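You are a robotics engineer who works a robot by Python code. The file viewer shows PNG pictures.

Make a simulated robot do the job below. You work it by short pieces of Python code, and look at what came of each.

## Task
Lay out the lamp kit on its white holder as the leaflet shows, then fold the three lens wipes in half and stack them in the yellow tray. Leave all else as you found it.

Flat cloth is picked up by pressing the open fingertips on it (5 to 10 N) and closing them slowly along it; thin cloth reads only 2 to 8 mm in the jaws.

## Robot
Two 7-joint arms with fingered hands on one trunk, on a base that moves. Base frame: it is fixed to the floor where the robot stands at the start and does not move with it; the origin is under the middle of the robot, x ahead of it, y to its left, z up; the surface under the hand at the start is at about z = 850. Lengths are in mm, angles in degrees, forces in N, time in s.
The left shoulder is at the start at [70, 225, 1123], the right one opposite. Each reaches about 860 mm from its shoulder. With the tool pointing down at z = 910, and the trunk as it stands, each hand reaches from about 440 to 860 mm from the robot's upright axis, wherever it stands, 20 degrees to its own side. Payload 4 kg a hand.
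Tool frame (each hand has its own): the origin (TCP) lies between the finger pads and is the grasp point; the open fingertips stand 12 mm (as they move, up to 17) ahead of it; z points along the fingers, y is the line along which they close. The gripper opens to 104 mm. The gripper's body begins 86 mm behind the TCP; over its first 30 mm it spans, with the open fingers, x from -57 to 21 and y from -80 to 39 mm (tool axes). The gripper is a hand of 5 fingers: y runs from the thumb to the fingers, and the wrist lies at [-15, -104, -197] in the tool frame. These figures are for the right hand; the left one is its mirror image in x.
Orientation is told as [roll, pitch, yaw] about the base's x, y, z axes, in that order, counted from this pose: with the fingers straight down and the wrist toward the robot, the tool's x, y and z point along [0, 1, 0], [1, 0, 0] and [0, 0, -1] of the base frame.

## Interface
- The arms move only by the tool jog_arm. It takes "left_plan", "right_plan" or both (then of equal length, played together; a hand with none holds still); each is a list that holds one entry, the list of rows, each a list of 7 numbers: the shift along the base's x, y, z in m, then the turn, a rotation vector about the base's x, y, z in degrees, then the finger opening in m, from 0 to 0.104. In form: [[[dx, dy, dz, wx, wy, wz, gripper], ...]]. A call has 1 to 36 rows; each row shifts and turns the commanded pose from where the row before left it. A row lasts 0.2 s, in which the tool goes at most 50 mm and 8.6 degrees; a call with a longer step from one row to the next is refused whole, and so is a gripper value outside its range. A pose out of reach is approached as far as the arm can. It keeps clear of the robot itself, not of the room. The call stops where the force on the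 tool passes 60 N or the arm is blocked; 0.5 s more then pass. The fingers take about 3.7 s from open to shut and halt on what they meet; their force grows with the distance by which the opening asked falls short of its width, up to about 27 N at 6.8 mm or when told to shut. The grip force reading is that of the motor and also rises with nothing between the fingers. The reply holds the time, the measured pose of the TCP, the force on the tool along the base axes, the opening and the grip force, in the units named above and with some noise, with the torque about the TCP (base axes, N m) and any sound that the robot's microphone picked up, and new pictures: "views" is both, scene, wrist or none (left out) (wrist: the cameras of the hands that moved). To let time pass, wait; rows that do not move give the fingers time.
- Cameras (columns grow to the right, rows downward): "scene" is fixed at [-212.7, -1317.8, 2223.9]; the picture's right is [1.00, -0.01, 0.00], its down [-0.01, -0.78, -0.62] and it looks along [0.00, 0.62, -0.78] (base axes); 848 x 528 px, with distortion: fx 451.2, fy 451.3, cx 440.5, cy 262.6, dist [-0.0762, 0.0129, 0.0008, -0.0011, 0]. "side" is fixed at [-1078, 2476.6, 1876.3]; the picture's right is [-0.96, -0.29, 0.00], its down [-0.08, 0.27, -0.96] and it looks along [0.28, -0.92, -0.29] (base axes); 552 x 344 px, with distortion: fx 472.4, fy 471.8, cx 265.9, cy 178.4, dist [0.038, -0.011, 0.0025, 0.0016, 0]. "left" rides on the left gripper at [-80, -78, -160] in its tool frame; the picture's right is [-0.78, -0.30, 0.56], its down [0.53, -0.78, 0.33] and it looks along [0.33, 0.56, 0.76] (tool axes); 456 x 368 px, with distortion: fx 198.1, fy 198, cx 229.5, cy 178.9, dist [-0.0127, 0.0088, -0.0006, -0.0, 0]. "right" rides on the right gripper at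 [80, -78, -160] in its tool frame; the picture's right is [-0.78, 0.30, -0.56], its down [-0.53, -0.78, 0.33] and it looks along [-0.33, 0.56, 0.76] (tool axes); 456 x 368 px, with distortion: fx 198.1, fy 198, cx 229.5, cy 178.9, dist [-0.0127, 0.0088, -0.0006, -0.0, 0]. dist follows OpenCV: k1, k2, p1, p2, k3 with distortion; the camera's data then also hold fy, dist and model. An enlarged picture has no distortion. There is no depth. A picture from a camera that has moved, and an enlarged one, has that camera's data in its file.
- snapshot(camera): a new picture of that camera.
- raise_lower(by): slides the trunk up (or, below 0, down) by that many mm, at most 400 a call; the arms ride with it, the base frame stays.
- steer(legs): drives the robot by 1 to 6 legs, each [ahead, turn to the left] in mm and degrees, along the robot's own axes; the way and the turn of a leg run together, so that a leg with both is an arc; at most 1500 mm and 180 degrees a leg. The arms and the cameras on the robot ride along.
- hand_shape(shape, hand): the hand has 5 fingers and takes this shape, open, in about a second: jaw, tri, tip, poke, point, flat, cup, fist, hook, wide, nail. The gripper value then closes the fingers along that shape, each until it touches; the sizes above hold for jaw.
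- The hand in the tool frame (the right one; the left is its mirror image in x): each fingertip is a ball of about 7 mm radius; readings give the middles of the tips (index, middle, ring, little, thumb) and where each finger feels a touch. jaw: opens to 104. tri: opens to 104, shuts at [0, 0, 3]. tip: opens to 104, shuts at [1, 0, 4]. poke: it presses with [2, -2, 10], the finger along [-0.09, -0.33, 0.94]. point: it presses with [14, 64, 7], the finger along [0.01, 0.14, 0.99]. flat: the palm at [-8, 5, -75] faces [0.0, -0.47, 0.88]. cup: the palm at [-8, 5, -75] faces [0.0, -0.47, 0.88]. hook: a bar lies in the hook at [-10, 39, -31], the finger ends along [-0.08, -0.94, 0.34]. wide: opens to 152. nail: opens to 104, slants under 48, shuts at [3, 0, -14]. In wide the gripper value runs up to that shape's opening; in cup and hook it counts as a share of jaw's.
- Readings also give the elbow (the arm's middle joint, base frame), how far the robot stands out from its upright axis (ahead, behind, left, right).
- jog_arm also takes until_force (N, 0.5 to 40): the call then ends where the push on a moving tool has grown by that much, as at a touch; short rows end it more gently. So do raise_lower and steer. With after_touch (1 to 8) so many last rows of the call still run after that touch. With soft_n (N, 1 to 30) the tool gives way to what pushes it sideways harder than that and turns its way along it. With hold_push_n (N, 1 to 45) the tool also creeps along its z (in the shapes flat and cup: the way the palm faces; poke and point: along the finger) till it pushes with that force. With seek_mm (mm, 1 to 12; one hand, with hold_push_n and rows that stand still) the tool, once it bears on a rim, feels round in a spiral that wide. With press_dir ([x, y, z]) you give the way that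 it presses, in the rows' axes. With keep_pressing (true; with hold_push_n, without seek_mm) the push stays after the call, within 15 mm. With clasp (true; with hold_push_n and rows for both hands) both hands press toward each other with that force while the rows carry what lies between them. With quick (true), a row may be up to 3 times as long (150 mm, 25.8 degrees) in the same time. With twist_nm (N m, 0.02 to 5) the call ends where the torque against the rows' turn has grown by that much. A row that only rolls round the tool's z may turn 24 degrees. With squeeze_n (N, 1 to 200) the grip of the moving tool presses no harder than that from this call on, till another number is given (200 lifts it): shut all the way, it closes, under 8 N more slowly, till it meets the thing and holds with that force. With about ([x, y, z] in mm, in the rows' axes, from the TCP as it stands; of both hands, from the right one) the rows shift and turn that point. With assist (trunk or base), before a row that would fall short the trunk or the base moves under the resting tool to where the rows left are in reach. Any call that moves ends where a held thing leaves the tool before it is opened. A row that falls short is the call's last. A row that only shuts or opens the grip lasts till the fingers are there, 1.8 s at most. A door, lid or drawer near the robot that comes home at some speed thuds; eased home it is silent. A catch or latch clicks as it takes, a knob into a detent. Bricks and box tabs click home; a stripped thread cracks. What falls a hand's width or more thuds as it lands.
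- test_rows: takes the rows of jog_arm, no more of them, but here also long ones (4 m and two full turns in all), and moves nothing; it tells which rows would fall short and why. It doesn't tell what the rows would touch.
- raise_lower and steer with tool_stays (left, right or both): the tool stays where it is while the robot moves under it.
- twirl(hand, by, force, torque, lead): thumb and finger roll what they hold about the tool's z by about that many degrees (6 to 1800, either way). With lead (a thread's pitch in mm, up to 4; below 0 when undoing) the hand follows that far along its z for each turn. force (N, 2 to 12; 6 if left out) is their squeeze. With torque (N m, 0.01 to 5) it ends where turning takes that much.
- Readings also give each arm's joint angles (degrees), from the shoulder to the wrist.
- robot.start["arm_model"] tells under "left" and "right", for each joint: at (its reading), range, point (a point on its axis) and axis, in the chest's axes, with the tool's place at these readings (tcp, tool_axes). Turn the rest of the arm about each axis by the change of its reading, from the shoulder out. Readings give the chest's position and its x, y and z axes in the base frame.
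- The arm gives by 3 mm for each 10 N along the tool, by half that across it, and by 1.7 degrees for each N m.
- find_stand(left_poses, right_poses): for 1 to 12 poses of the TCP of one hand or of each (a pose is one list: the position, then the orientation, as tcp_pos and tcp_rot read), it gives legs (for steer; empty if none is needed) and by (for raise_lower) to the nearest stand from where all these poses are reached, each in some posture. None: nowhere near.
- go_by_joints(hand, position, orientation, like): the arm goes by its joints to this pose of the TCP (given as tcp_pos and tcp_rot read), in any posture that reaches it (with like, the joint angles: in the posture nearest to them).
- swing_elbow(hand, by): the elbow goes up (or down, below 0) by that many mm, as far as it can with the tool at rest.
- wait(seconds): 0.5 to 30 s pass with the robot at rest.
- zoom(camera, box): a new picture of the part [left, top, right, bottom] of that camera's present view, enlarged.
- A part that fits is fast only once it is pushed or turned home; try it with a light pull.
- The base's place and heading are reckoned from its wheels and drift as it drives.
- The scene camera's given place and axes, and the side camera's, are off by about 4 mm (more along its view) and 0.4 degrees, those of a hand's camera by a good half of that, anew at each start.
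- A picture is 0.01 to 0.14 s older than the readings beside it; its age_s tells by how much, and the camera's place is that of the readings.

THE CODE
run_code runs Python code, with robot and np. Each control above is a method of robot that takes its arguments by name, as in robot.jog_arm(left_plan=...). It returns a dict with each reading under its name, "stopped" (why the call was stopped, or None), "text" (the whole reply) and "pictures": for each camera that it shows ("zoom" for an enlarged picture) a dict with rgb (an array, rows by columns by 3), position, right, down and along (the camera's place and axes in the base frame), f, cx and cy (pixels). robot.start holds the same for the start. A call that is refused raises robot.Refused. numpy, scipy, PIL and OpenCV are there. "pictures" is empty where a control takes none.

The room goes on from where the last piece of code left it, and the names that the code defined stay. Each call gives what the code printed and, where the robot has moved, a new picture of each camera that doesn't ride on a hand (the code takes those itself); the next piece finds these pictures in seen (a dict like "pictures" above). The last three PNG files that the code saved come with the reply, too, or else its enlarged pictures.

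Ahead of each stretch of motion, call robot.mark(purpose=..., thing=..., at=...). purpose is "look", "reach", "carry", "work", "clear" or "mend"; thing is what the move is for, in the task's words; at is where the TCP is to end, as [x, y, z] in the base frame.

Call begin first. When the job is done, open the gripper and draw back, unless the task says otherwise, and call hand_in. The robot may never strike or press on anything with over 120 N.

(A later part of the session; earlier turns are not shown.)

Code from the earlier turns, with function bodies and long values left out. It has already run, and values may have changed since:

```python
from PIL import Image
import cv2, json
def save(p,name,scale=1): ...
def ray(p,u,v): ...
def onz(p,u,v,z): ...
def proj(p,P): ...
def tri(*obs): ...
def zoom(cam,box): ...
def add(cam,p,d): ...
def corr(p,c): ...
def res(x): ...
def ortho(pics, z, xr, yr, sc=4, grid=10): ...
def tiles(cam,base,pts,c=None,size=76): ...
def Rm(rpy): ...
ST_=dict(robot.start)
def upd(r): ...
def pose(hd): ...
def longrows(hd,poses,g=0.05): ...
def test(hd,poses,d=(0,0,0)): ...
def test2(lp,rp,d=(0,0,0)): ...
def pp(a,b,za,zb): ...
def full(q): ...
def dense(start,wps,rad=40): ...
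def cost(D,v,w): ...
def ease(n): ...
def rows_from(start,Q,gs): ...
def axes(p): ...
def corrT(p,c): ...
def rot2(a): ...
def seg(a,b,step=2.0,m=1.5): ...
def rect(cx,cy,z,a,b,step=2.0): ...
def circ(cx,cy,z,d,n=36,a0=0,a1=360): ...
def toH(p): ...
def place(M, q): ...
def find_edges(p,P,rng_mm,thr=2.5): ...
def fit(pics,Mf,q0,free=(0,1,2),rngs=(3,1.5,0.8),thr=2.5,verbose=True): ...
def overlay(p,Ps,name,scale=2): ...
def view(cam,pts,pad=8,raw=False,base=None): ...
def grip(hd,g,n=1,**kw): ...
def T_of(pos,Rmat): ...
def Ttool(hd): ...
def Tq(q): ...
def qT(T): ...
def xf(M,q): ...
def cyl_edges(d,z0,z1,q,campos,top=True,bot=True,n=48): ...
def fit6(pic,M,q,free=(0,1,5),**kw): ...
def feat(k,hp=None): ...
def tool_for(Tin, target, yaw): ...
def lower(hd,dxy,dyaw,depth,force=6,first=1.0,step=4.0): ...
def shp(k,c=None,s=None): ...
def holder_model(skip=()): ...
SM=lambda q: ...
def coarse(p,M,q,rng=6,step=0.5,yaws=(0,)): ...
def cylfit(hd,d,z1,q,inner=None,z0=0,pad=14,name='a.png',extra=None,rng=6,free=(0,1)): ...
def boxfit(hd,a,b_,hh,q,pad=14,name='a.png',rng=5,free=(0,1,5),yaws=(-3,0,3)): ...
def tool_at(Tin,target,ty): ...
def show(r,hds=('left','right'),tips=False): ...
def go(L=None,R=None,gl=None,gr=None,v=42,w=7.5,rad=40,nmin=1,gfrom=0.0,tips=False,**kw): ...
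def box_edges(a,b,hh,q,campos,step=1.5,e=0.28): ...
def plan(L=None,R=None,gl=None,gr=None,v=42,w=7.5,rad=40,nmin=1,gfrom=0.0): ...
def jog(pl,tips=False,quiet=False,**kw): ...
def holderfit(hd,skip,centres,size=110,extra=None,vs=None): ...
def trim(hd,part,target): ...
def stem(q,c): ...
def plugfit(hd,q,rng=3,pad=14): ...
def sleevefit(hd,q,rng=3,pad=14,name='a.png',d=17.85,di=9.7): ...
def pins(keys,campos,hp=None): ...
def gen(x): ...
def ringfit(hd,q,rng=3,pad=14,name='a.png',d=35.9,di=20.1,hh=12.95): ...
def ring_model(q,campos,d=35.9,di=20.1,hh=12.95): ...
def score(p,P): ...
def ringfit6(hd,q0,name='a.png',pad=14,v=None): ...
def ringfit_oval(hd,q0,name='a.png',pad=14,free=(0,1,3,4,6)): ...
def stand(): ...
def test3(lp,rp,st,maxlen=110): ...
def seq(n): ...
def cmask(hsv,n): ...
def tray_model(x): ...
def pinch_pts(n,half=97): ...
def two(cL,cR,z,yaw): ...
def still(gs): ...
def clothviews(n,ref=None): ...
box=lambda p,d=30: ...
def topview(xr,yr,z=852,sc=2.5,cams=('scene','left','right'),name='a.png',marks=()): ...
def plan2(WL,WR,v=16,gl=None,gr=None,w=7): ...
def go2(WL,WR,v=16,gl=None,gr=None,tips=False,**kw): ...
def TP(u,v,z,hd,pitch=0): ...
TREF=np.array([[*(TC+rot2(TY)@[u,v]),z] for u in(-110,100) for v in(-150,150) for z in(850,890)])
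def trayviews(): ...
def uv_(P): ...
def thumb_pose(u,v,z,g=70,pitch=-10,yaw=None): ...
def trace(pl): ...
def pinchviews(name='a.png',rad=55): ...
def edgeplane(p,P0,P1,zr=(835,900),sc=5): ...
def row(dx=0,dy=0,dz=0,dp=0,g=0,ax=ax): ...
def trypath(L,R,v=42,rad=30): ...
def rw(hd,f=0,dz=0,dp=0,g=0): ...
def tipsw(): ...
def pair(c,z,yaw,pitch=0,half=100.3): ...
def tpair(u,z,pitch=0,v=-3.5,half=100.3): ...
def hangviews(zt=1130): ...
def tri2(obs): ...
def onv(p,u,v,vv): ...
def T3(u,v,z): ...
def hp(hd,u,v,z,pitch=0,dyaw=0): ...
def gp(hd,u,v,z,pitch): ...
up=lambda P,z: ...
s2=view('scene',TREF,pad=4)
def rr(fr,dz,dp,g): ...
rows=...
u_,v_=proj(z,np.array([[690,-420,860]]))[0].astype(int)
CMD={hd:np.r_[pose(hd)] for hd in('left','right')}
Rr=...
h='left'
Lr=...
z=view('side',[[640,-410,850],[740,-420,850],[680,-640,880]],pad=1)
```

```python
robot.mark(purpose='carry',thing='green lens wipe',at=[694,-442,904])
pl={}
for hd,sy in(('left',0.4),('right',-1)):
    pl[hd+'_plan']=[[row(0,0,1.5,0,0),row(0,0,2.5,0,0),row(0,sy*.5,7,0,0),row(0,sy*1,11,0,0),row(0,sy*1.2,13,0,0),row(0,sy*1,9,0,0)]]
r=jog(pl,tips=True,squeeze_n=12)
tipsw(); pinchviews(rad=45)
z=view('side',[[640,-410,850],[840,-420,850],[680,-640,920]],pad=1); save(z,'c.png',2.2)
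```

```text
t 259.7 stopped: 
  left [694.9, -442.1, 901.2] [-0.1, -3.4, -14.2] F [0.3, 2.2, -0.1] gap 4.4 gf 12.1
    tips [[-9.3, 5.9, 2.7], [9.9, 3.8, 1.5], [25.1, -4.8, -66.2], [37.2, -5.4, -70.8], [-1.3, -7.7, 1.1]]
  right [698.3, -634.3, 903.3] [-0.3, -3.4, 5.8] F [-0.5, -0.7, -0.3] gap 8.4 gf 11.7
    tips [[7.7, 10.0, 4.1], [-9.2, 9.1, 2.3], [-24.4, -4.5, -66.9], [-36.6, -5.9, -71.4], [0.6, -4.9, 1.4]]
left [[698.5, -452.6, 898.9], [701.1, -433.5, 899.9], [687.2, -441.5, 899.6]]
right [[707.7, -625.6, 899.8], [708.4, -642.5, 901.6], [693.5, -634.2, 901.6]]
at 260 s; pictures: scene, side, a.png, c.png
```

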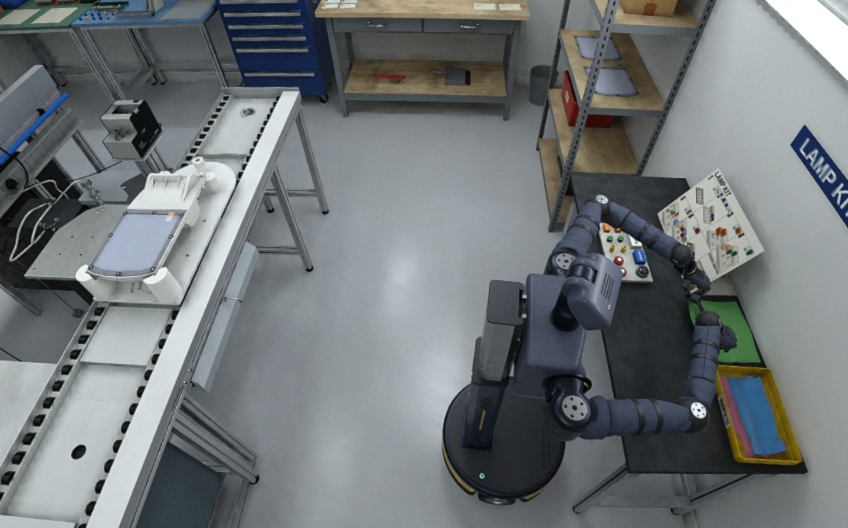

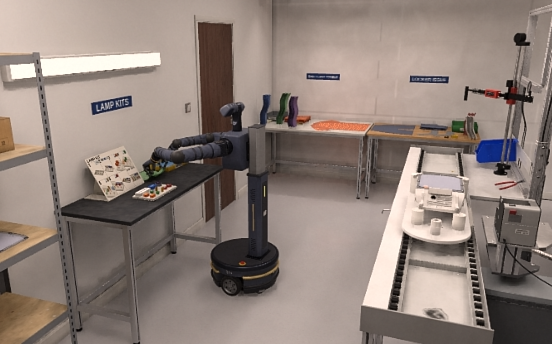

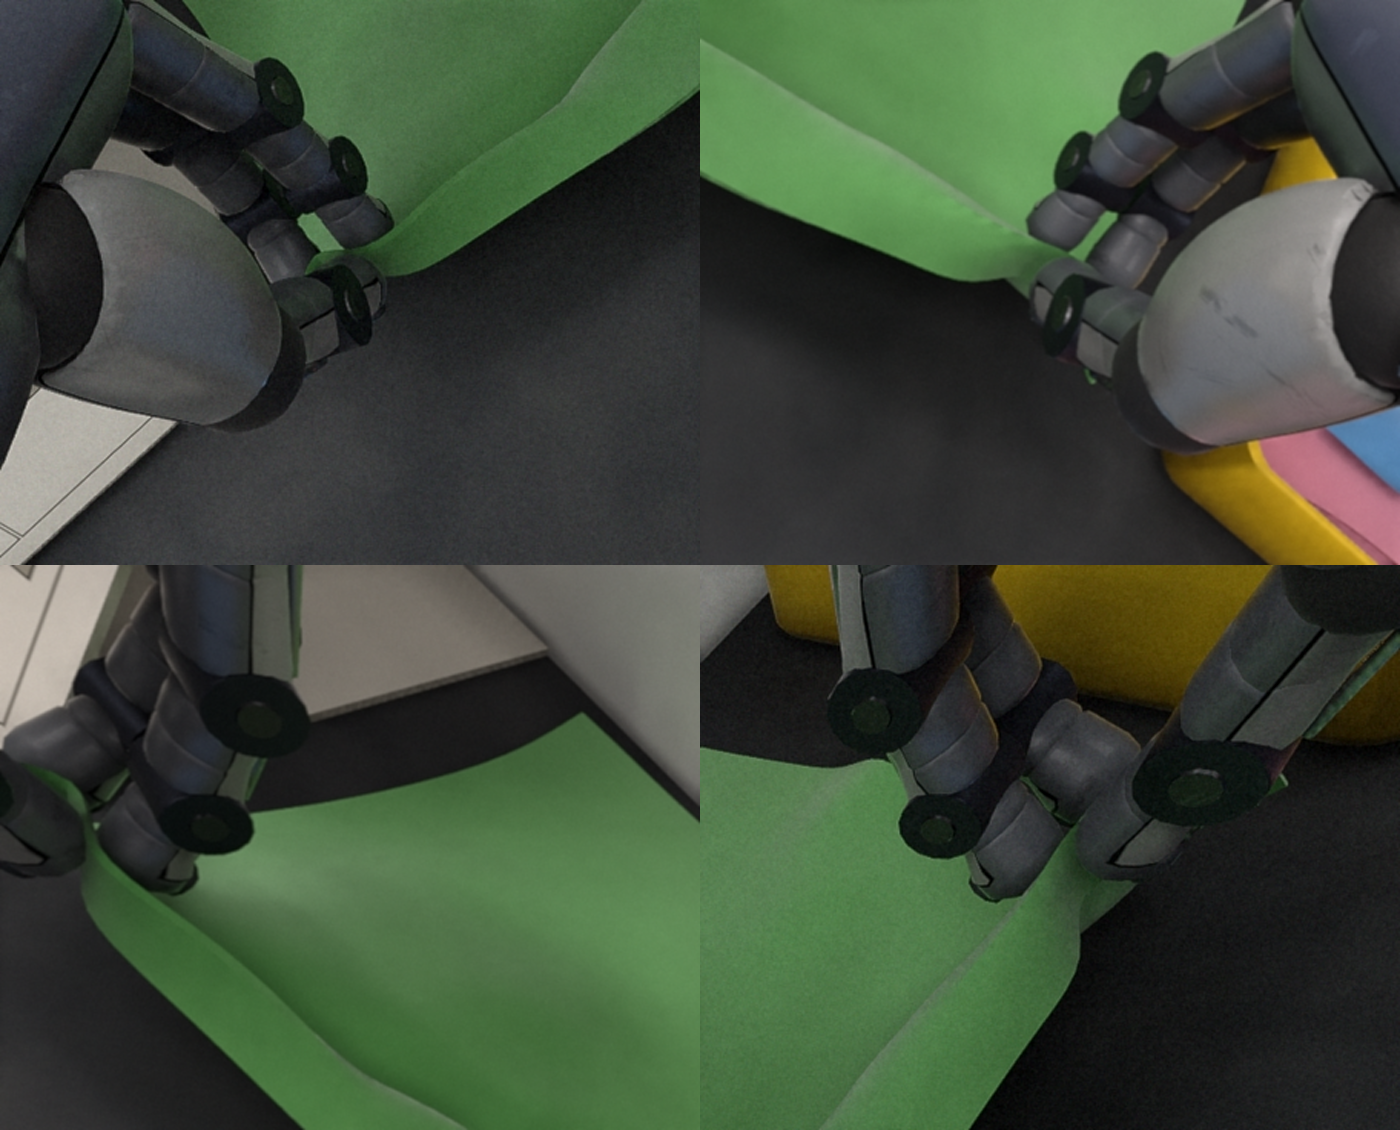

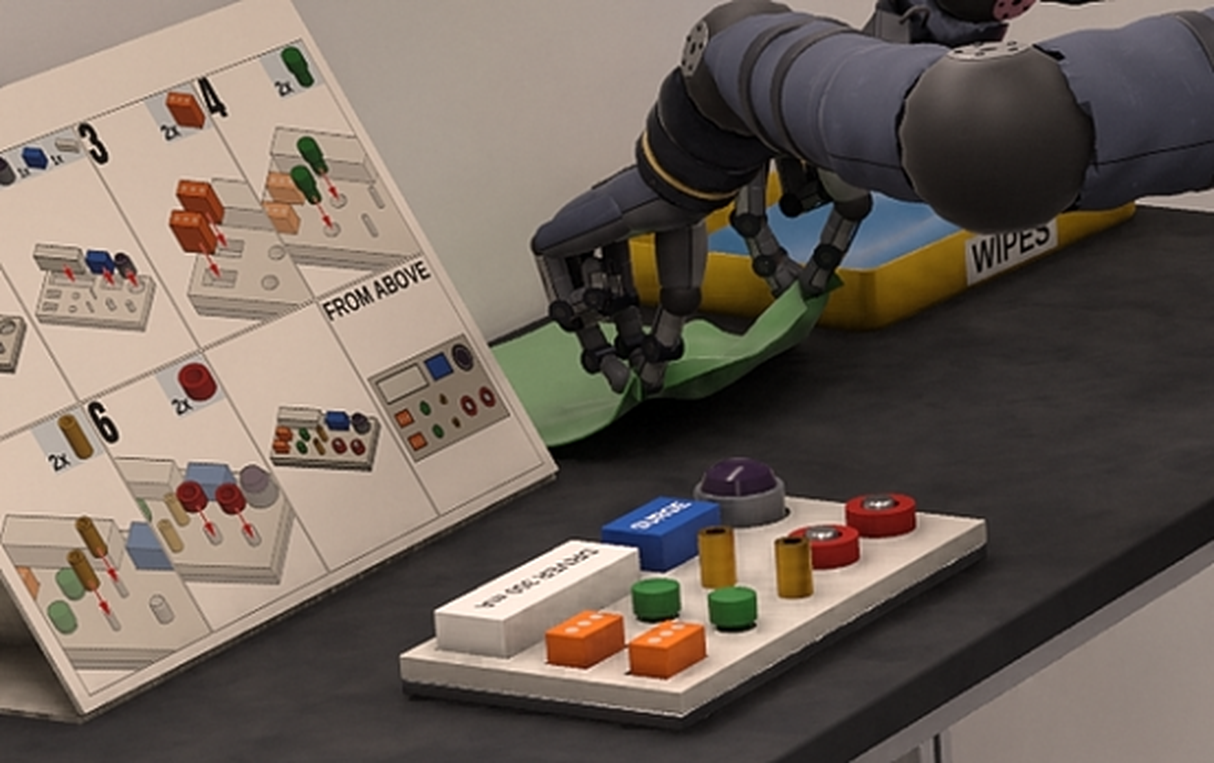

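```python
H=97.5
WP=[pair([695,-542],975,-1.5,-5,H),pair([690,-551],1050,-3.5,-7,H),pair([684,-580],1108,-5,-9,H),pair([688,-690],1128,-5.6,-9,H),tpair(-66,1126,-8,v=-1,half=H)]
WL=[w[0] for w in WP]; WR=[w[1] for w in WP]
pl=plan2(WL,WR,30,None,None); trace(pl); t=robot.test_rows(**pl)['text']; print(t[:500]); assert 'fall short' not in t
robot.mark(purpose='carry',thing='green lens wipe',at=[float(x) for x in WL[-1][:3]])
r=jog(pl,tips=True)
Lp,Rp,s_,d_=hangviews()
```

```text
[[ 696. -443.  913.    0.  697. -635.  914.    0.  192.]
 [ 697. -443.  933.    0.  696. -636.  933.    0.  193.]
 [ 697. -444.  961.    0.  694. -638.  962.    0.  194.]
 [ 697. -445.  990.    0.  691. -641.  990.    0.  195.]
 [ 697. -448. 1019.    0.  688. -644. 1018.    0.  195.]
 [ 696. -453. 1046.    0.  685. -648. 1046.    0.  195.]
 [ 695. -461. 1076.    0.  680. -656. 1076.    0.  195.]
 [ 693. -476. 1102.    0.  676. -670. 1102.    0.  195.]
 [ 693. -494. 1113.    0.  676. -689. 1113.    0.  195.]
 [ 694. -521. 1120.    0.  676. -715. 1120.    0.  195.]
 [ 695. -552. 1125.    0.  677. -746. 1125.    0.  195.]
 [ 697. -583. 1128.    0.  678. -777. 1128.    0.  195.]
 [ 699. -611. 1128.    0.  680. -805. 1128.    0.  195.]
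 [ 702. -640. 1128.    0.  682. -834. 1128.    0.  195.]
 [ 706. -668. 1128.    0.  686. -862. 1128.    0.  195.]
 [ 711. -696. 1127.    0.  691. -890. 1127.    0.  195.]
 [ 717. -724. 1127.    0.  697. -918. 1127.    0.  195.]
 [ 721. -744. 1126.    0.  701. -938. 1126.    0.  195.]
 [ 723. -754. 1126.    0.  703. -948. 1126.    0.  195.]]
every row is in reach
left fingertips at the last pose, as now bent (base frame): [[726.0, -764.0, 1122.0], [729.0, -745.0, 1123.0], [716.0, -726.0, 1189.0], [717.0, -714.0, 1194.0], [716.0, -753.0, 1122.0]]
right fingertips at the last pose, as now bent (base frame): [[713.0, -939.0, 1123.0], [713.0, -956.0, 1124.0], [692.0, -974.0, 1190.0], [690.0, -986.0, 1195.0], [699.0, -947.0, 1124.0]]
t 264.8 stopped: 
  left [722.3, -753.7, 1124.4] [0.1, -8.0, -15.4] F [-0.3, 1.9, 0.5] gap 4.4 gf 12.0
    tips [[-9.3, 5.9, 2.7], [9.9, 3.8, 1.5], [25.1, -4.8, -66.2], [37.2, -5.4, -70.8], [-1.3, -7.7, 1.1]]
  right [703.5, -948.1, 1125.3] [0.1, -7.9, 3.5] F [-0.9, 0.7, 0.9] gap 8.4 gf 12.3
    tips [[7.7, 10.0, 4.1], [-9.2, 9.1, 2.3], [-24.4, -4.5, -66.9], [-36.6, -5.9, -71.4], [1.5, -4.0, 0.0]]
at 266 s; pictures: scene, side, a.png, b.png, c.png
```

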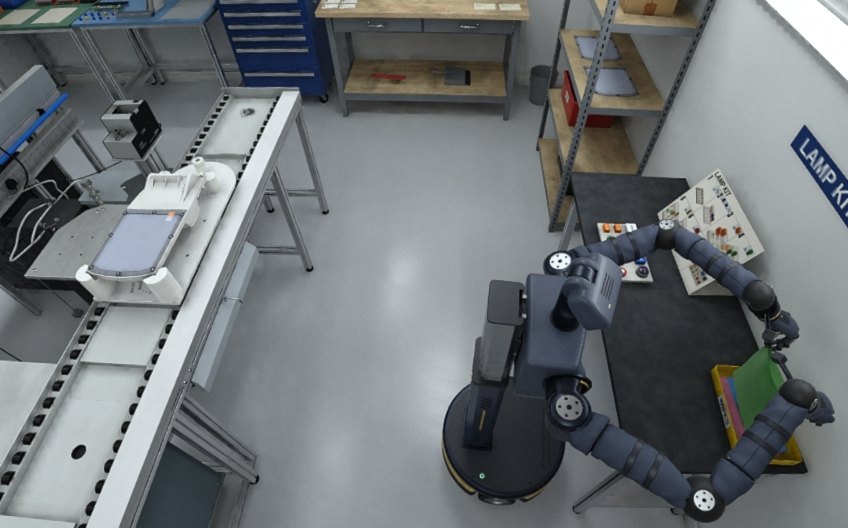

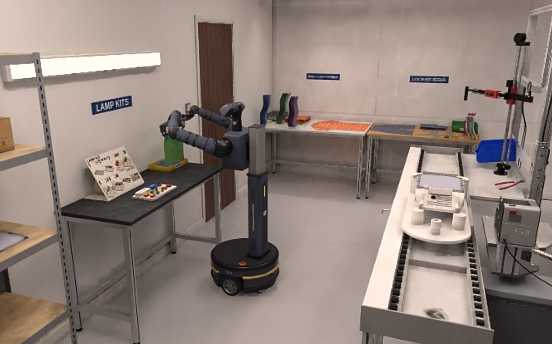

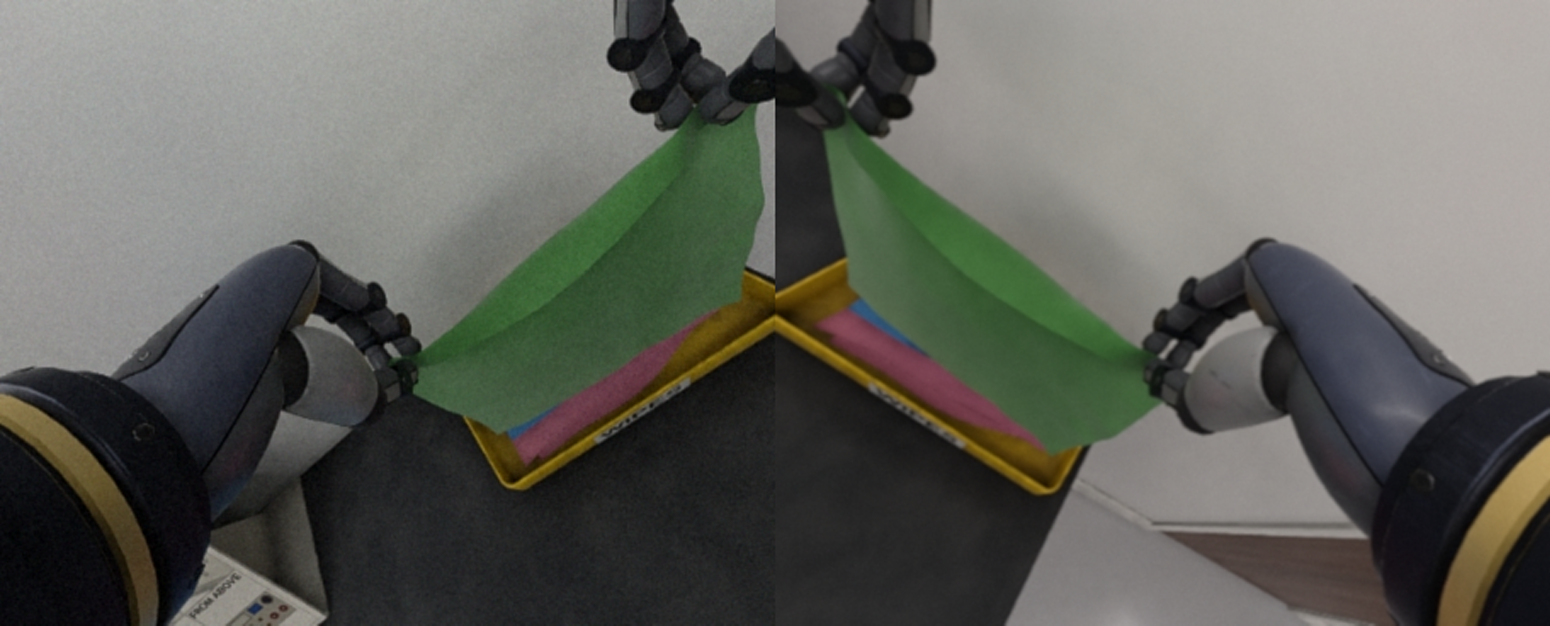

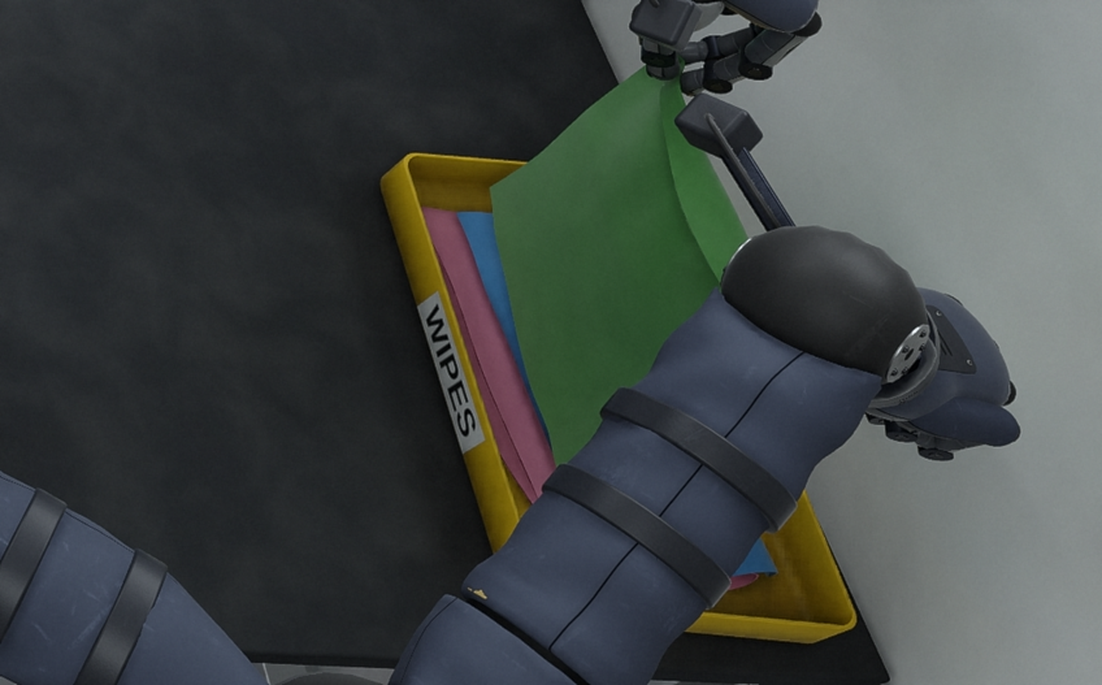

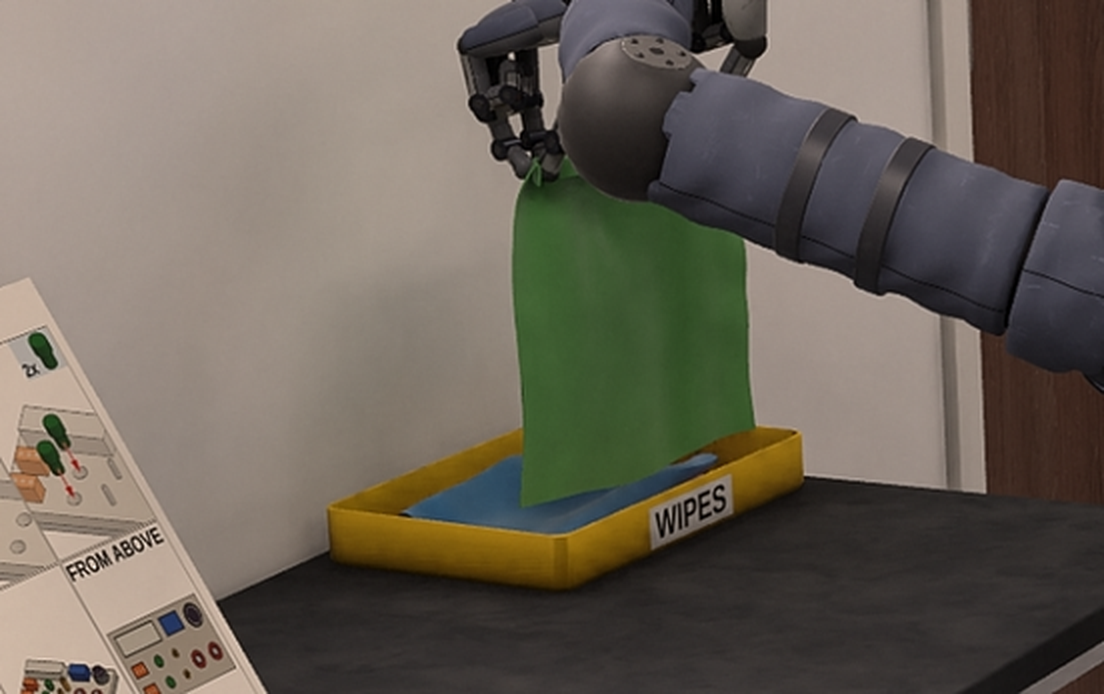

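```python
X,e=tri((s_,490/1.3,187/1.3),(d_,522/2,507/2),(Lp,503/1.7,434/1.7),(Rp,(849-775)/1.7,285/1.7)); print('BL',np.round(uv_(X),1),round(X[2],1),e)
X,e=tri((d_,756/2,430/2),(Lp,741/1.7,300/1.7),(Rp,(1049-775)/1.7,455/1.7)); print('BR',np.round(uv_(X),1),round(X[2],1),e)
for hd in('left','right'): print(hd,np.round(uv_(pose(hd)[0]),1),pose(hd)[0][2])
# the blue wipe under it
for nm,(u_,v_) in dict(foldL=(419,117),foldR=(642,651),farR=(879,636),farL=(666,121)).items(): print(nm,[np.round(uv_(onz(s2,u_/1.5,v_/1.5,z_)),1) for z_ in(866,880)])
pinchviews('a.png',rad=45)
```

```text
BL [-49.3 119.3] 896.9 [2.1, 1.9, 5.7, 2.0]
BR [ -72.5 -126.6] 892.8 [1.6, 3.0, 1.5]
left [-66.8  96.6] 1124.4
right [-65.8 -98.7] 1125.3
foldL [array([-55.3, 115.9]), array([-64.4, 108.9])]
foldR [array([ -35.1, -130.2]), array([ -44.5, -134.6])]
farR [array([  71. , -114.1]), array([  60.6, -118.7])]
farL [array([ 64.7, 125. ]), array([ 54.4, 117.9])]
at 266 s; pictures: a.png
```

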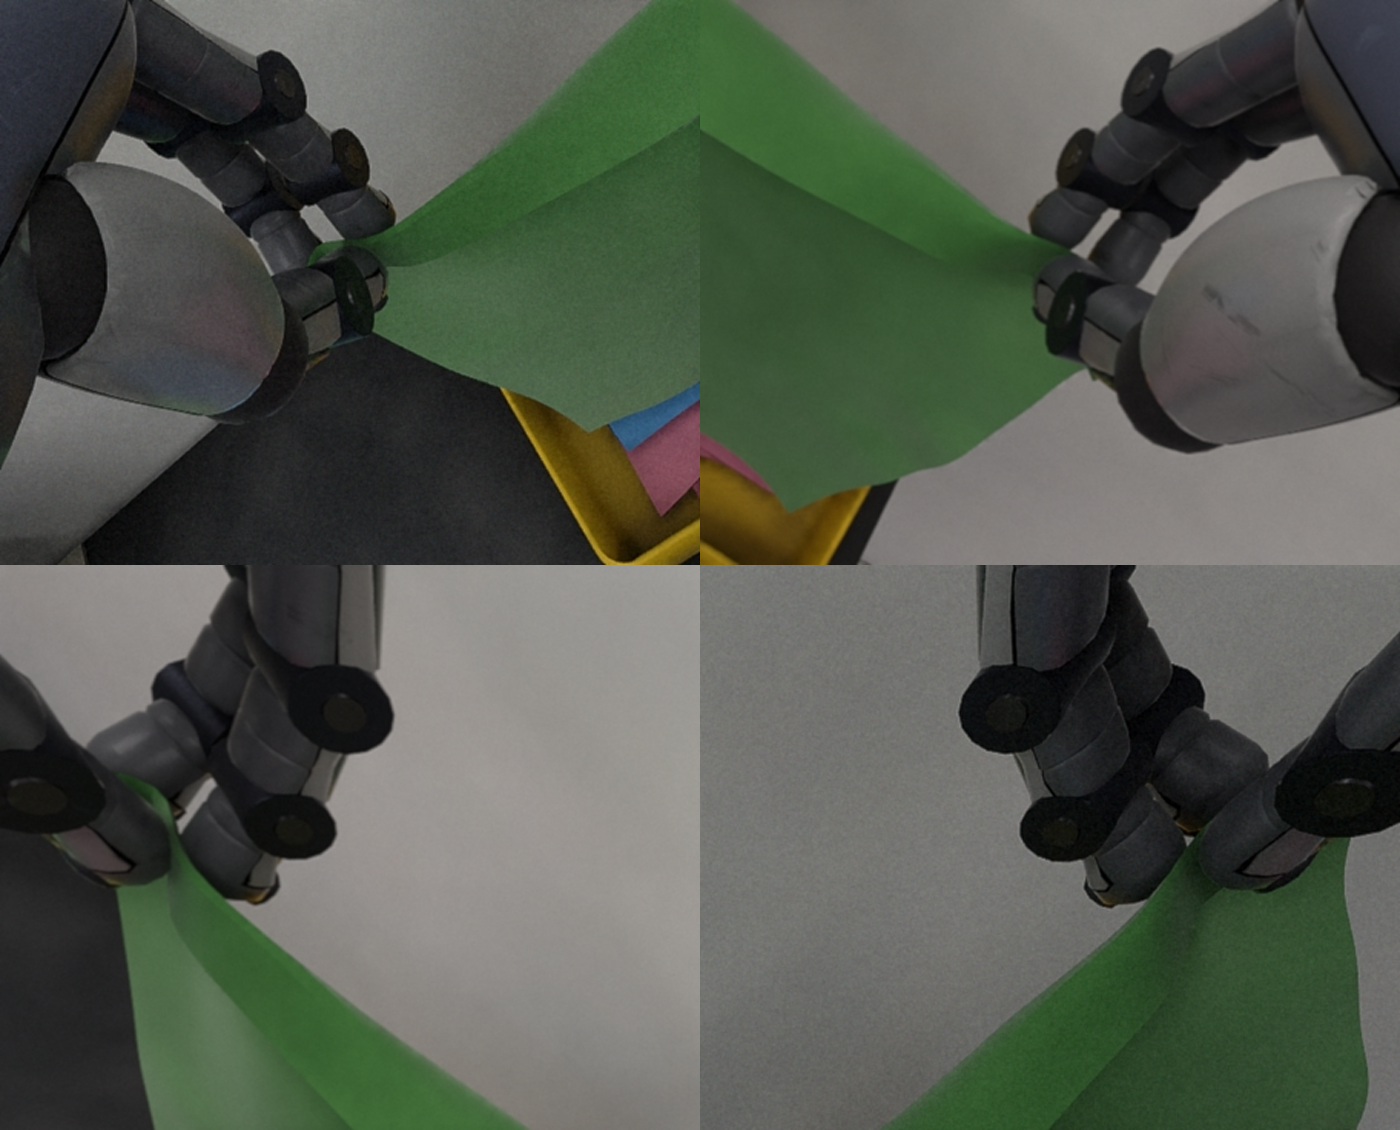

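```python
vL,vR=96.5,-98.0
wl=[(-73,1104,-8),(-71,1089,-8),(-58,1082,-9),(-30,1068,-11),(10,1031,-15),(56,986,-18)]
wr=[(-55,1106,-8),(-52,1093,-8),(-42,1085,-9),(-18,1069,-11),(22,1032,-15),(66,993,-18)]
WL=[hp('left',u,vL,z,p,2) for u,z,p in wl]; WR=[hp('right',u,vR,z,p,2) for u,z,p in wr]
robot.mark(purpose='work',thing='green lens wipe',at=[float(x) for x in WL[-1][:3]])
r=go2(WL,WR,17,tips=True)
Lp,Rp,s_,d_=hangviews(1000)
o=topview((680,890),(-1020,-690),z=868,sc=2.2,name='b.png',cams=('left','right'))
```

```text
rows 14
t 269.1 stopped: 
  left [843.7, -766.3, 984.2] [-0.1, -18.0, -13.4] F [-0.3, 2.5, -0.3] gap 4.4 gf 12.2
    tips [[-9.3, 5.9, 2.7], [9.9, 3.8, 1.5], [25.1, -4.8, -66.2], [37.2, -5.4, -70.8], [-1.3, -7.7, 1.1]]
  right [835.0, -961.2, 992.3] [-0.1, -17.9, 5.9] F [-2.9, -1.0, 0.2] gap 8.4 gf 12.0
    tips [[7.7, 10.0, 4.1], [-9.2, 9.1, 2.3], [-24.4, -4.5, -66.9], [-36.6, -5.9, -71.4], [1.5, -4.0, 0.0]]
    elbows [497.0, -471.0, 1144.0] [389.0, -1098.0, 1099.0]
at 269 s; pictures: scene, side, a.png, c.png, b.png
```

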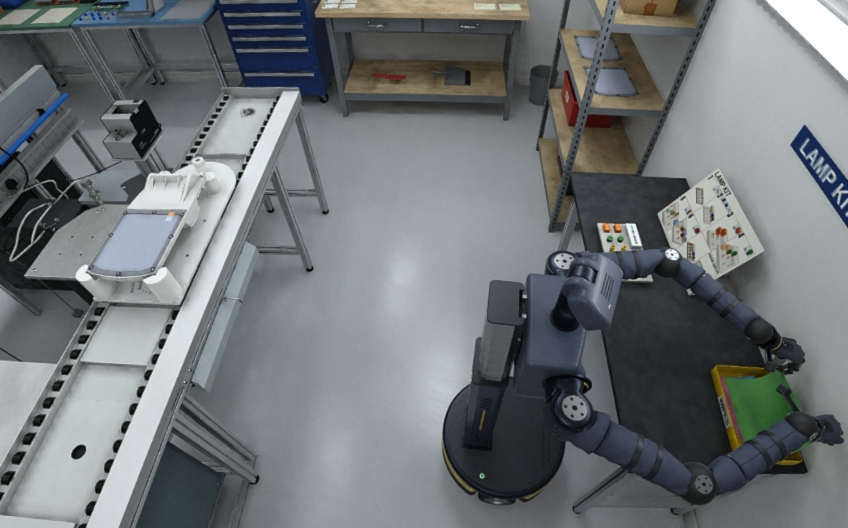

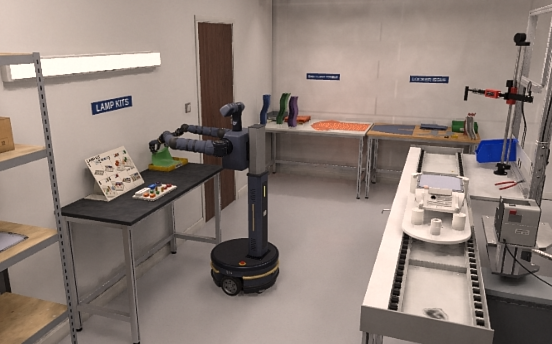

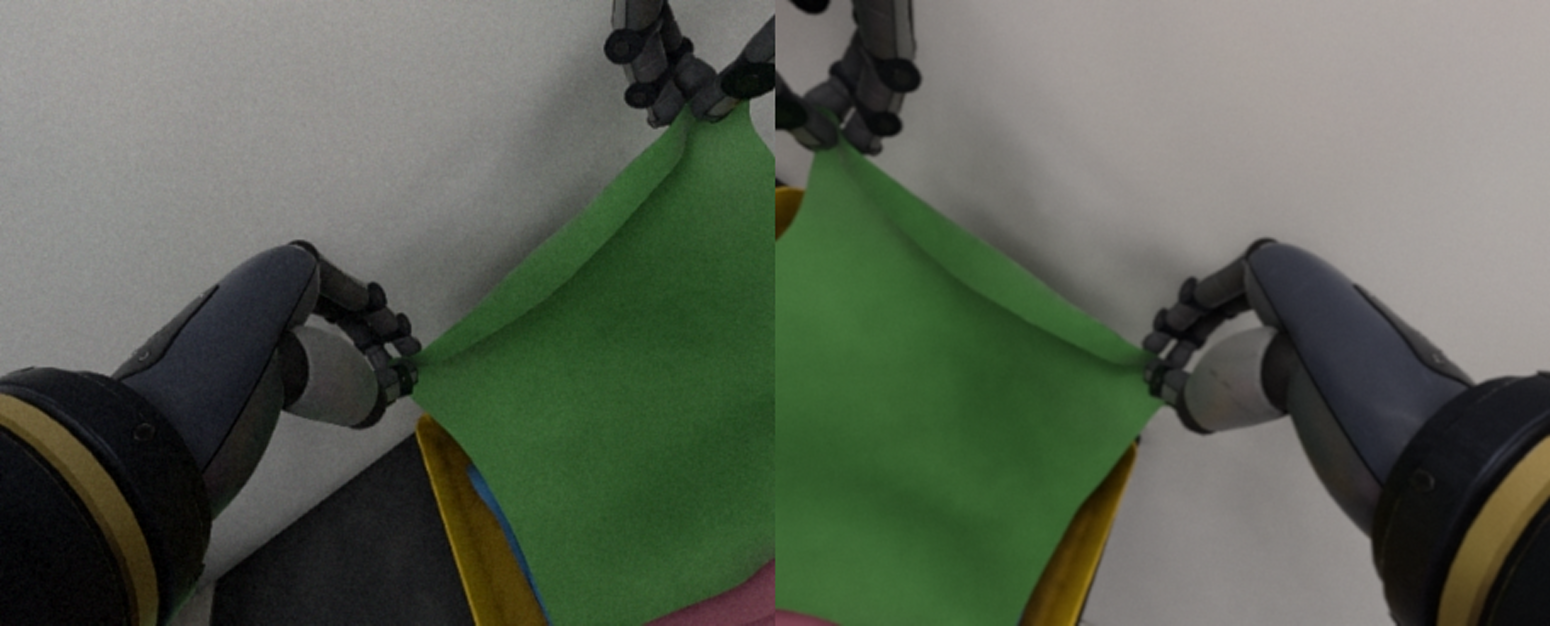

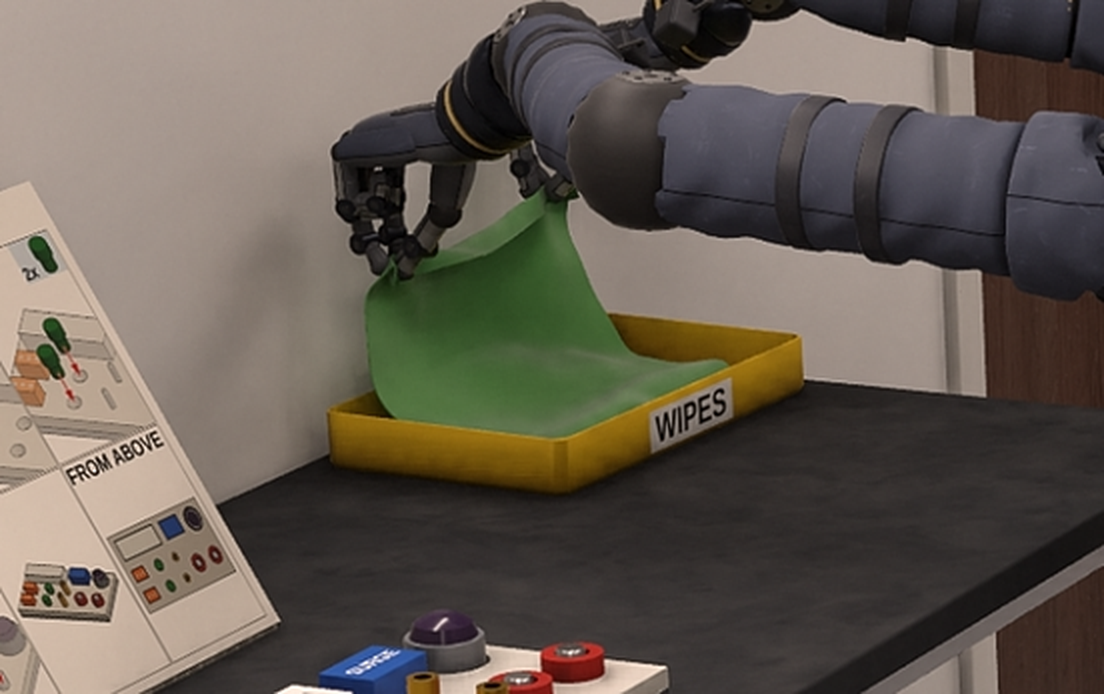

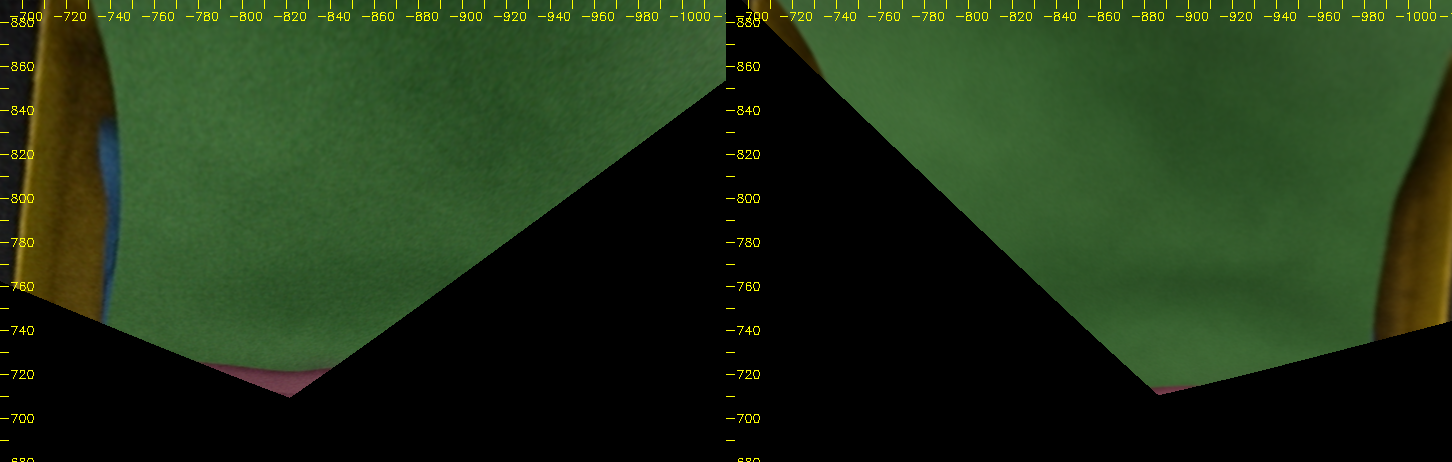

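```python
s2=view('scene',TREF,pad=4); save(s2,'a.png',1.5)
for z_ in(862,872):
    print(z_,'left cam',[np.round(uv_(onz(Lp,u/1.7,v/1.7,z_)),0).tolist() for u,v in((645,625),(735,588),(773,560))],'right cam',[np.round(uv_(onz(Rp,(u-775)/1.7,v/1.7,z_)),0).tolist() for u,v in((777,611),(850,625))])
```

```text
862 left cam [[-62.0, 74.0], [-62.0, 30.0], [-58.0, 10.0]] right cam [[-63.0, -33.0], [-58.0, -61.0]]
872 left cam [[-62.0, 72.0], [-62.0, 31.0], [-59.0, 11.0]] right cam [[-64.0, -33.0], [-59.0, -60.0]]
at 269 s; pictures: a.png
```

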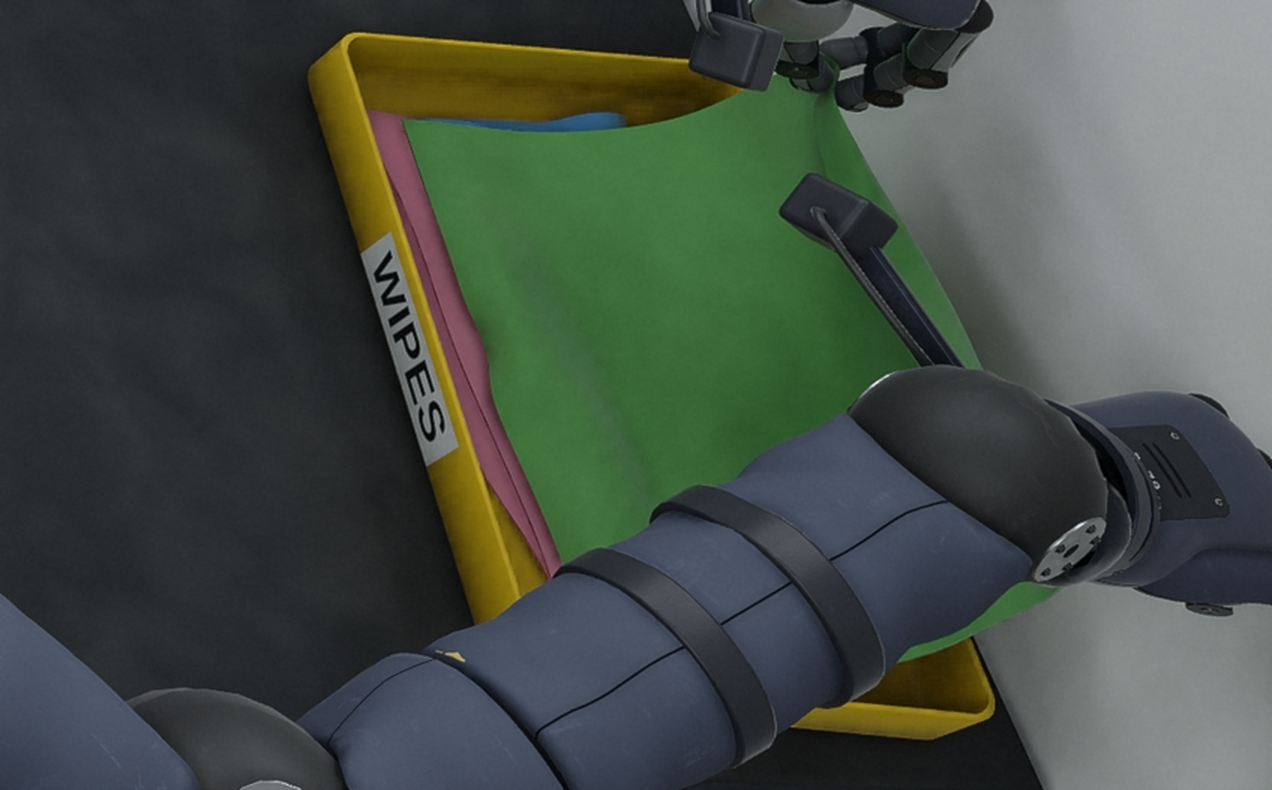

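```python
wl=[(34,96,972,-14),(4,95,956,-7),(-22,94,934,0),(-40,93.5,911,6),(-47,93,894,10)]
wr=[(41,-99,978,-14),(9,-100.5,961,-7),(-18,-102,938,0),(-37,-102.5,914,6),(-45,-103,896,10)]
WL=[hp('left',u,v,z,p,1) for u,v,z,p in wl]; WR=[hp('right',u,v,z,p,1) for u,v,z,p in wr]
robot.mark(purpose='work',thing='green lens wipe',at=[float(x) for x in WL[-1][:3]])
r=go2(WL,WR,15,tips=True)
Lp,Rp,s_,d_=trayviews()
pinchviews('c.png',rad=50)
```

```text
rows 12
t 272.3 stopped: 
  left [741.7, -759.5, 893.3] [0.2, 10.2, -14.2] F [0.7, 1.3, 0.3] gap 4.4 gf 11.9
    tips [[-9.3, 5.9, 2.7], [9.9, 3.8, 1.5], [25.1, -4.8, -66.2], [37.2, -5.4, -70.8], [-1.3, -7.7, 1.1]]
  right [723.9, -954.5, 895.6] [0.2, 9.9, 4.5] F [0.1, 1.6, 1.1] gap 8.2 gf 11.7
    tips [[7.7, 10.0, 4.1], [-9.2, 9.1, 2.3], [-24.4, -4.5, -66.9], [-36.6, -5.9, -71.4], [0.9, -5.2, 1.4]]
    elbows [498.0, -477.0, 1122.0] [378.0, -1113.0, 1086.0]
at 272 s; pictures: scene, side, a.png, b.png, c.png
```

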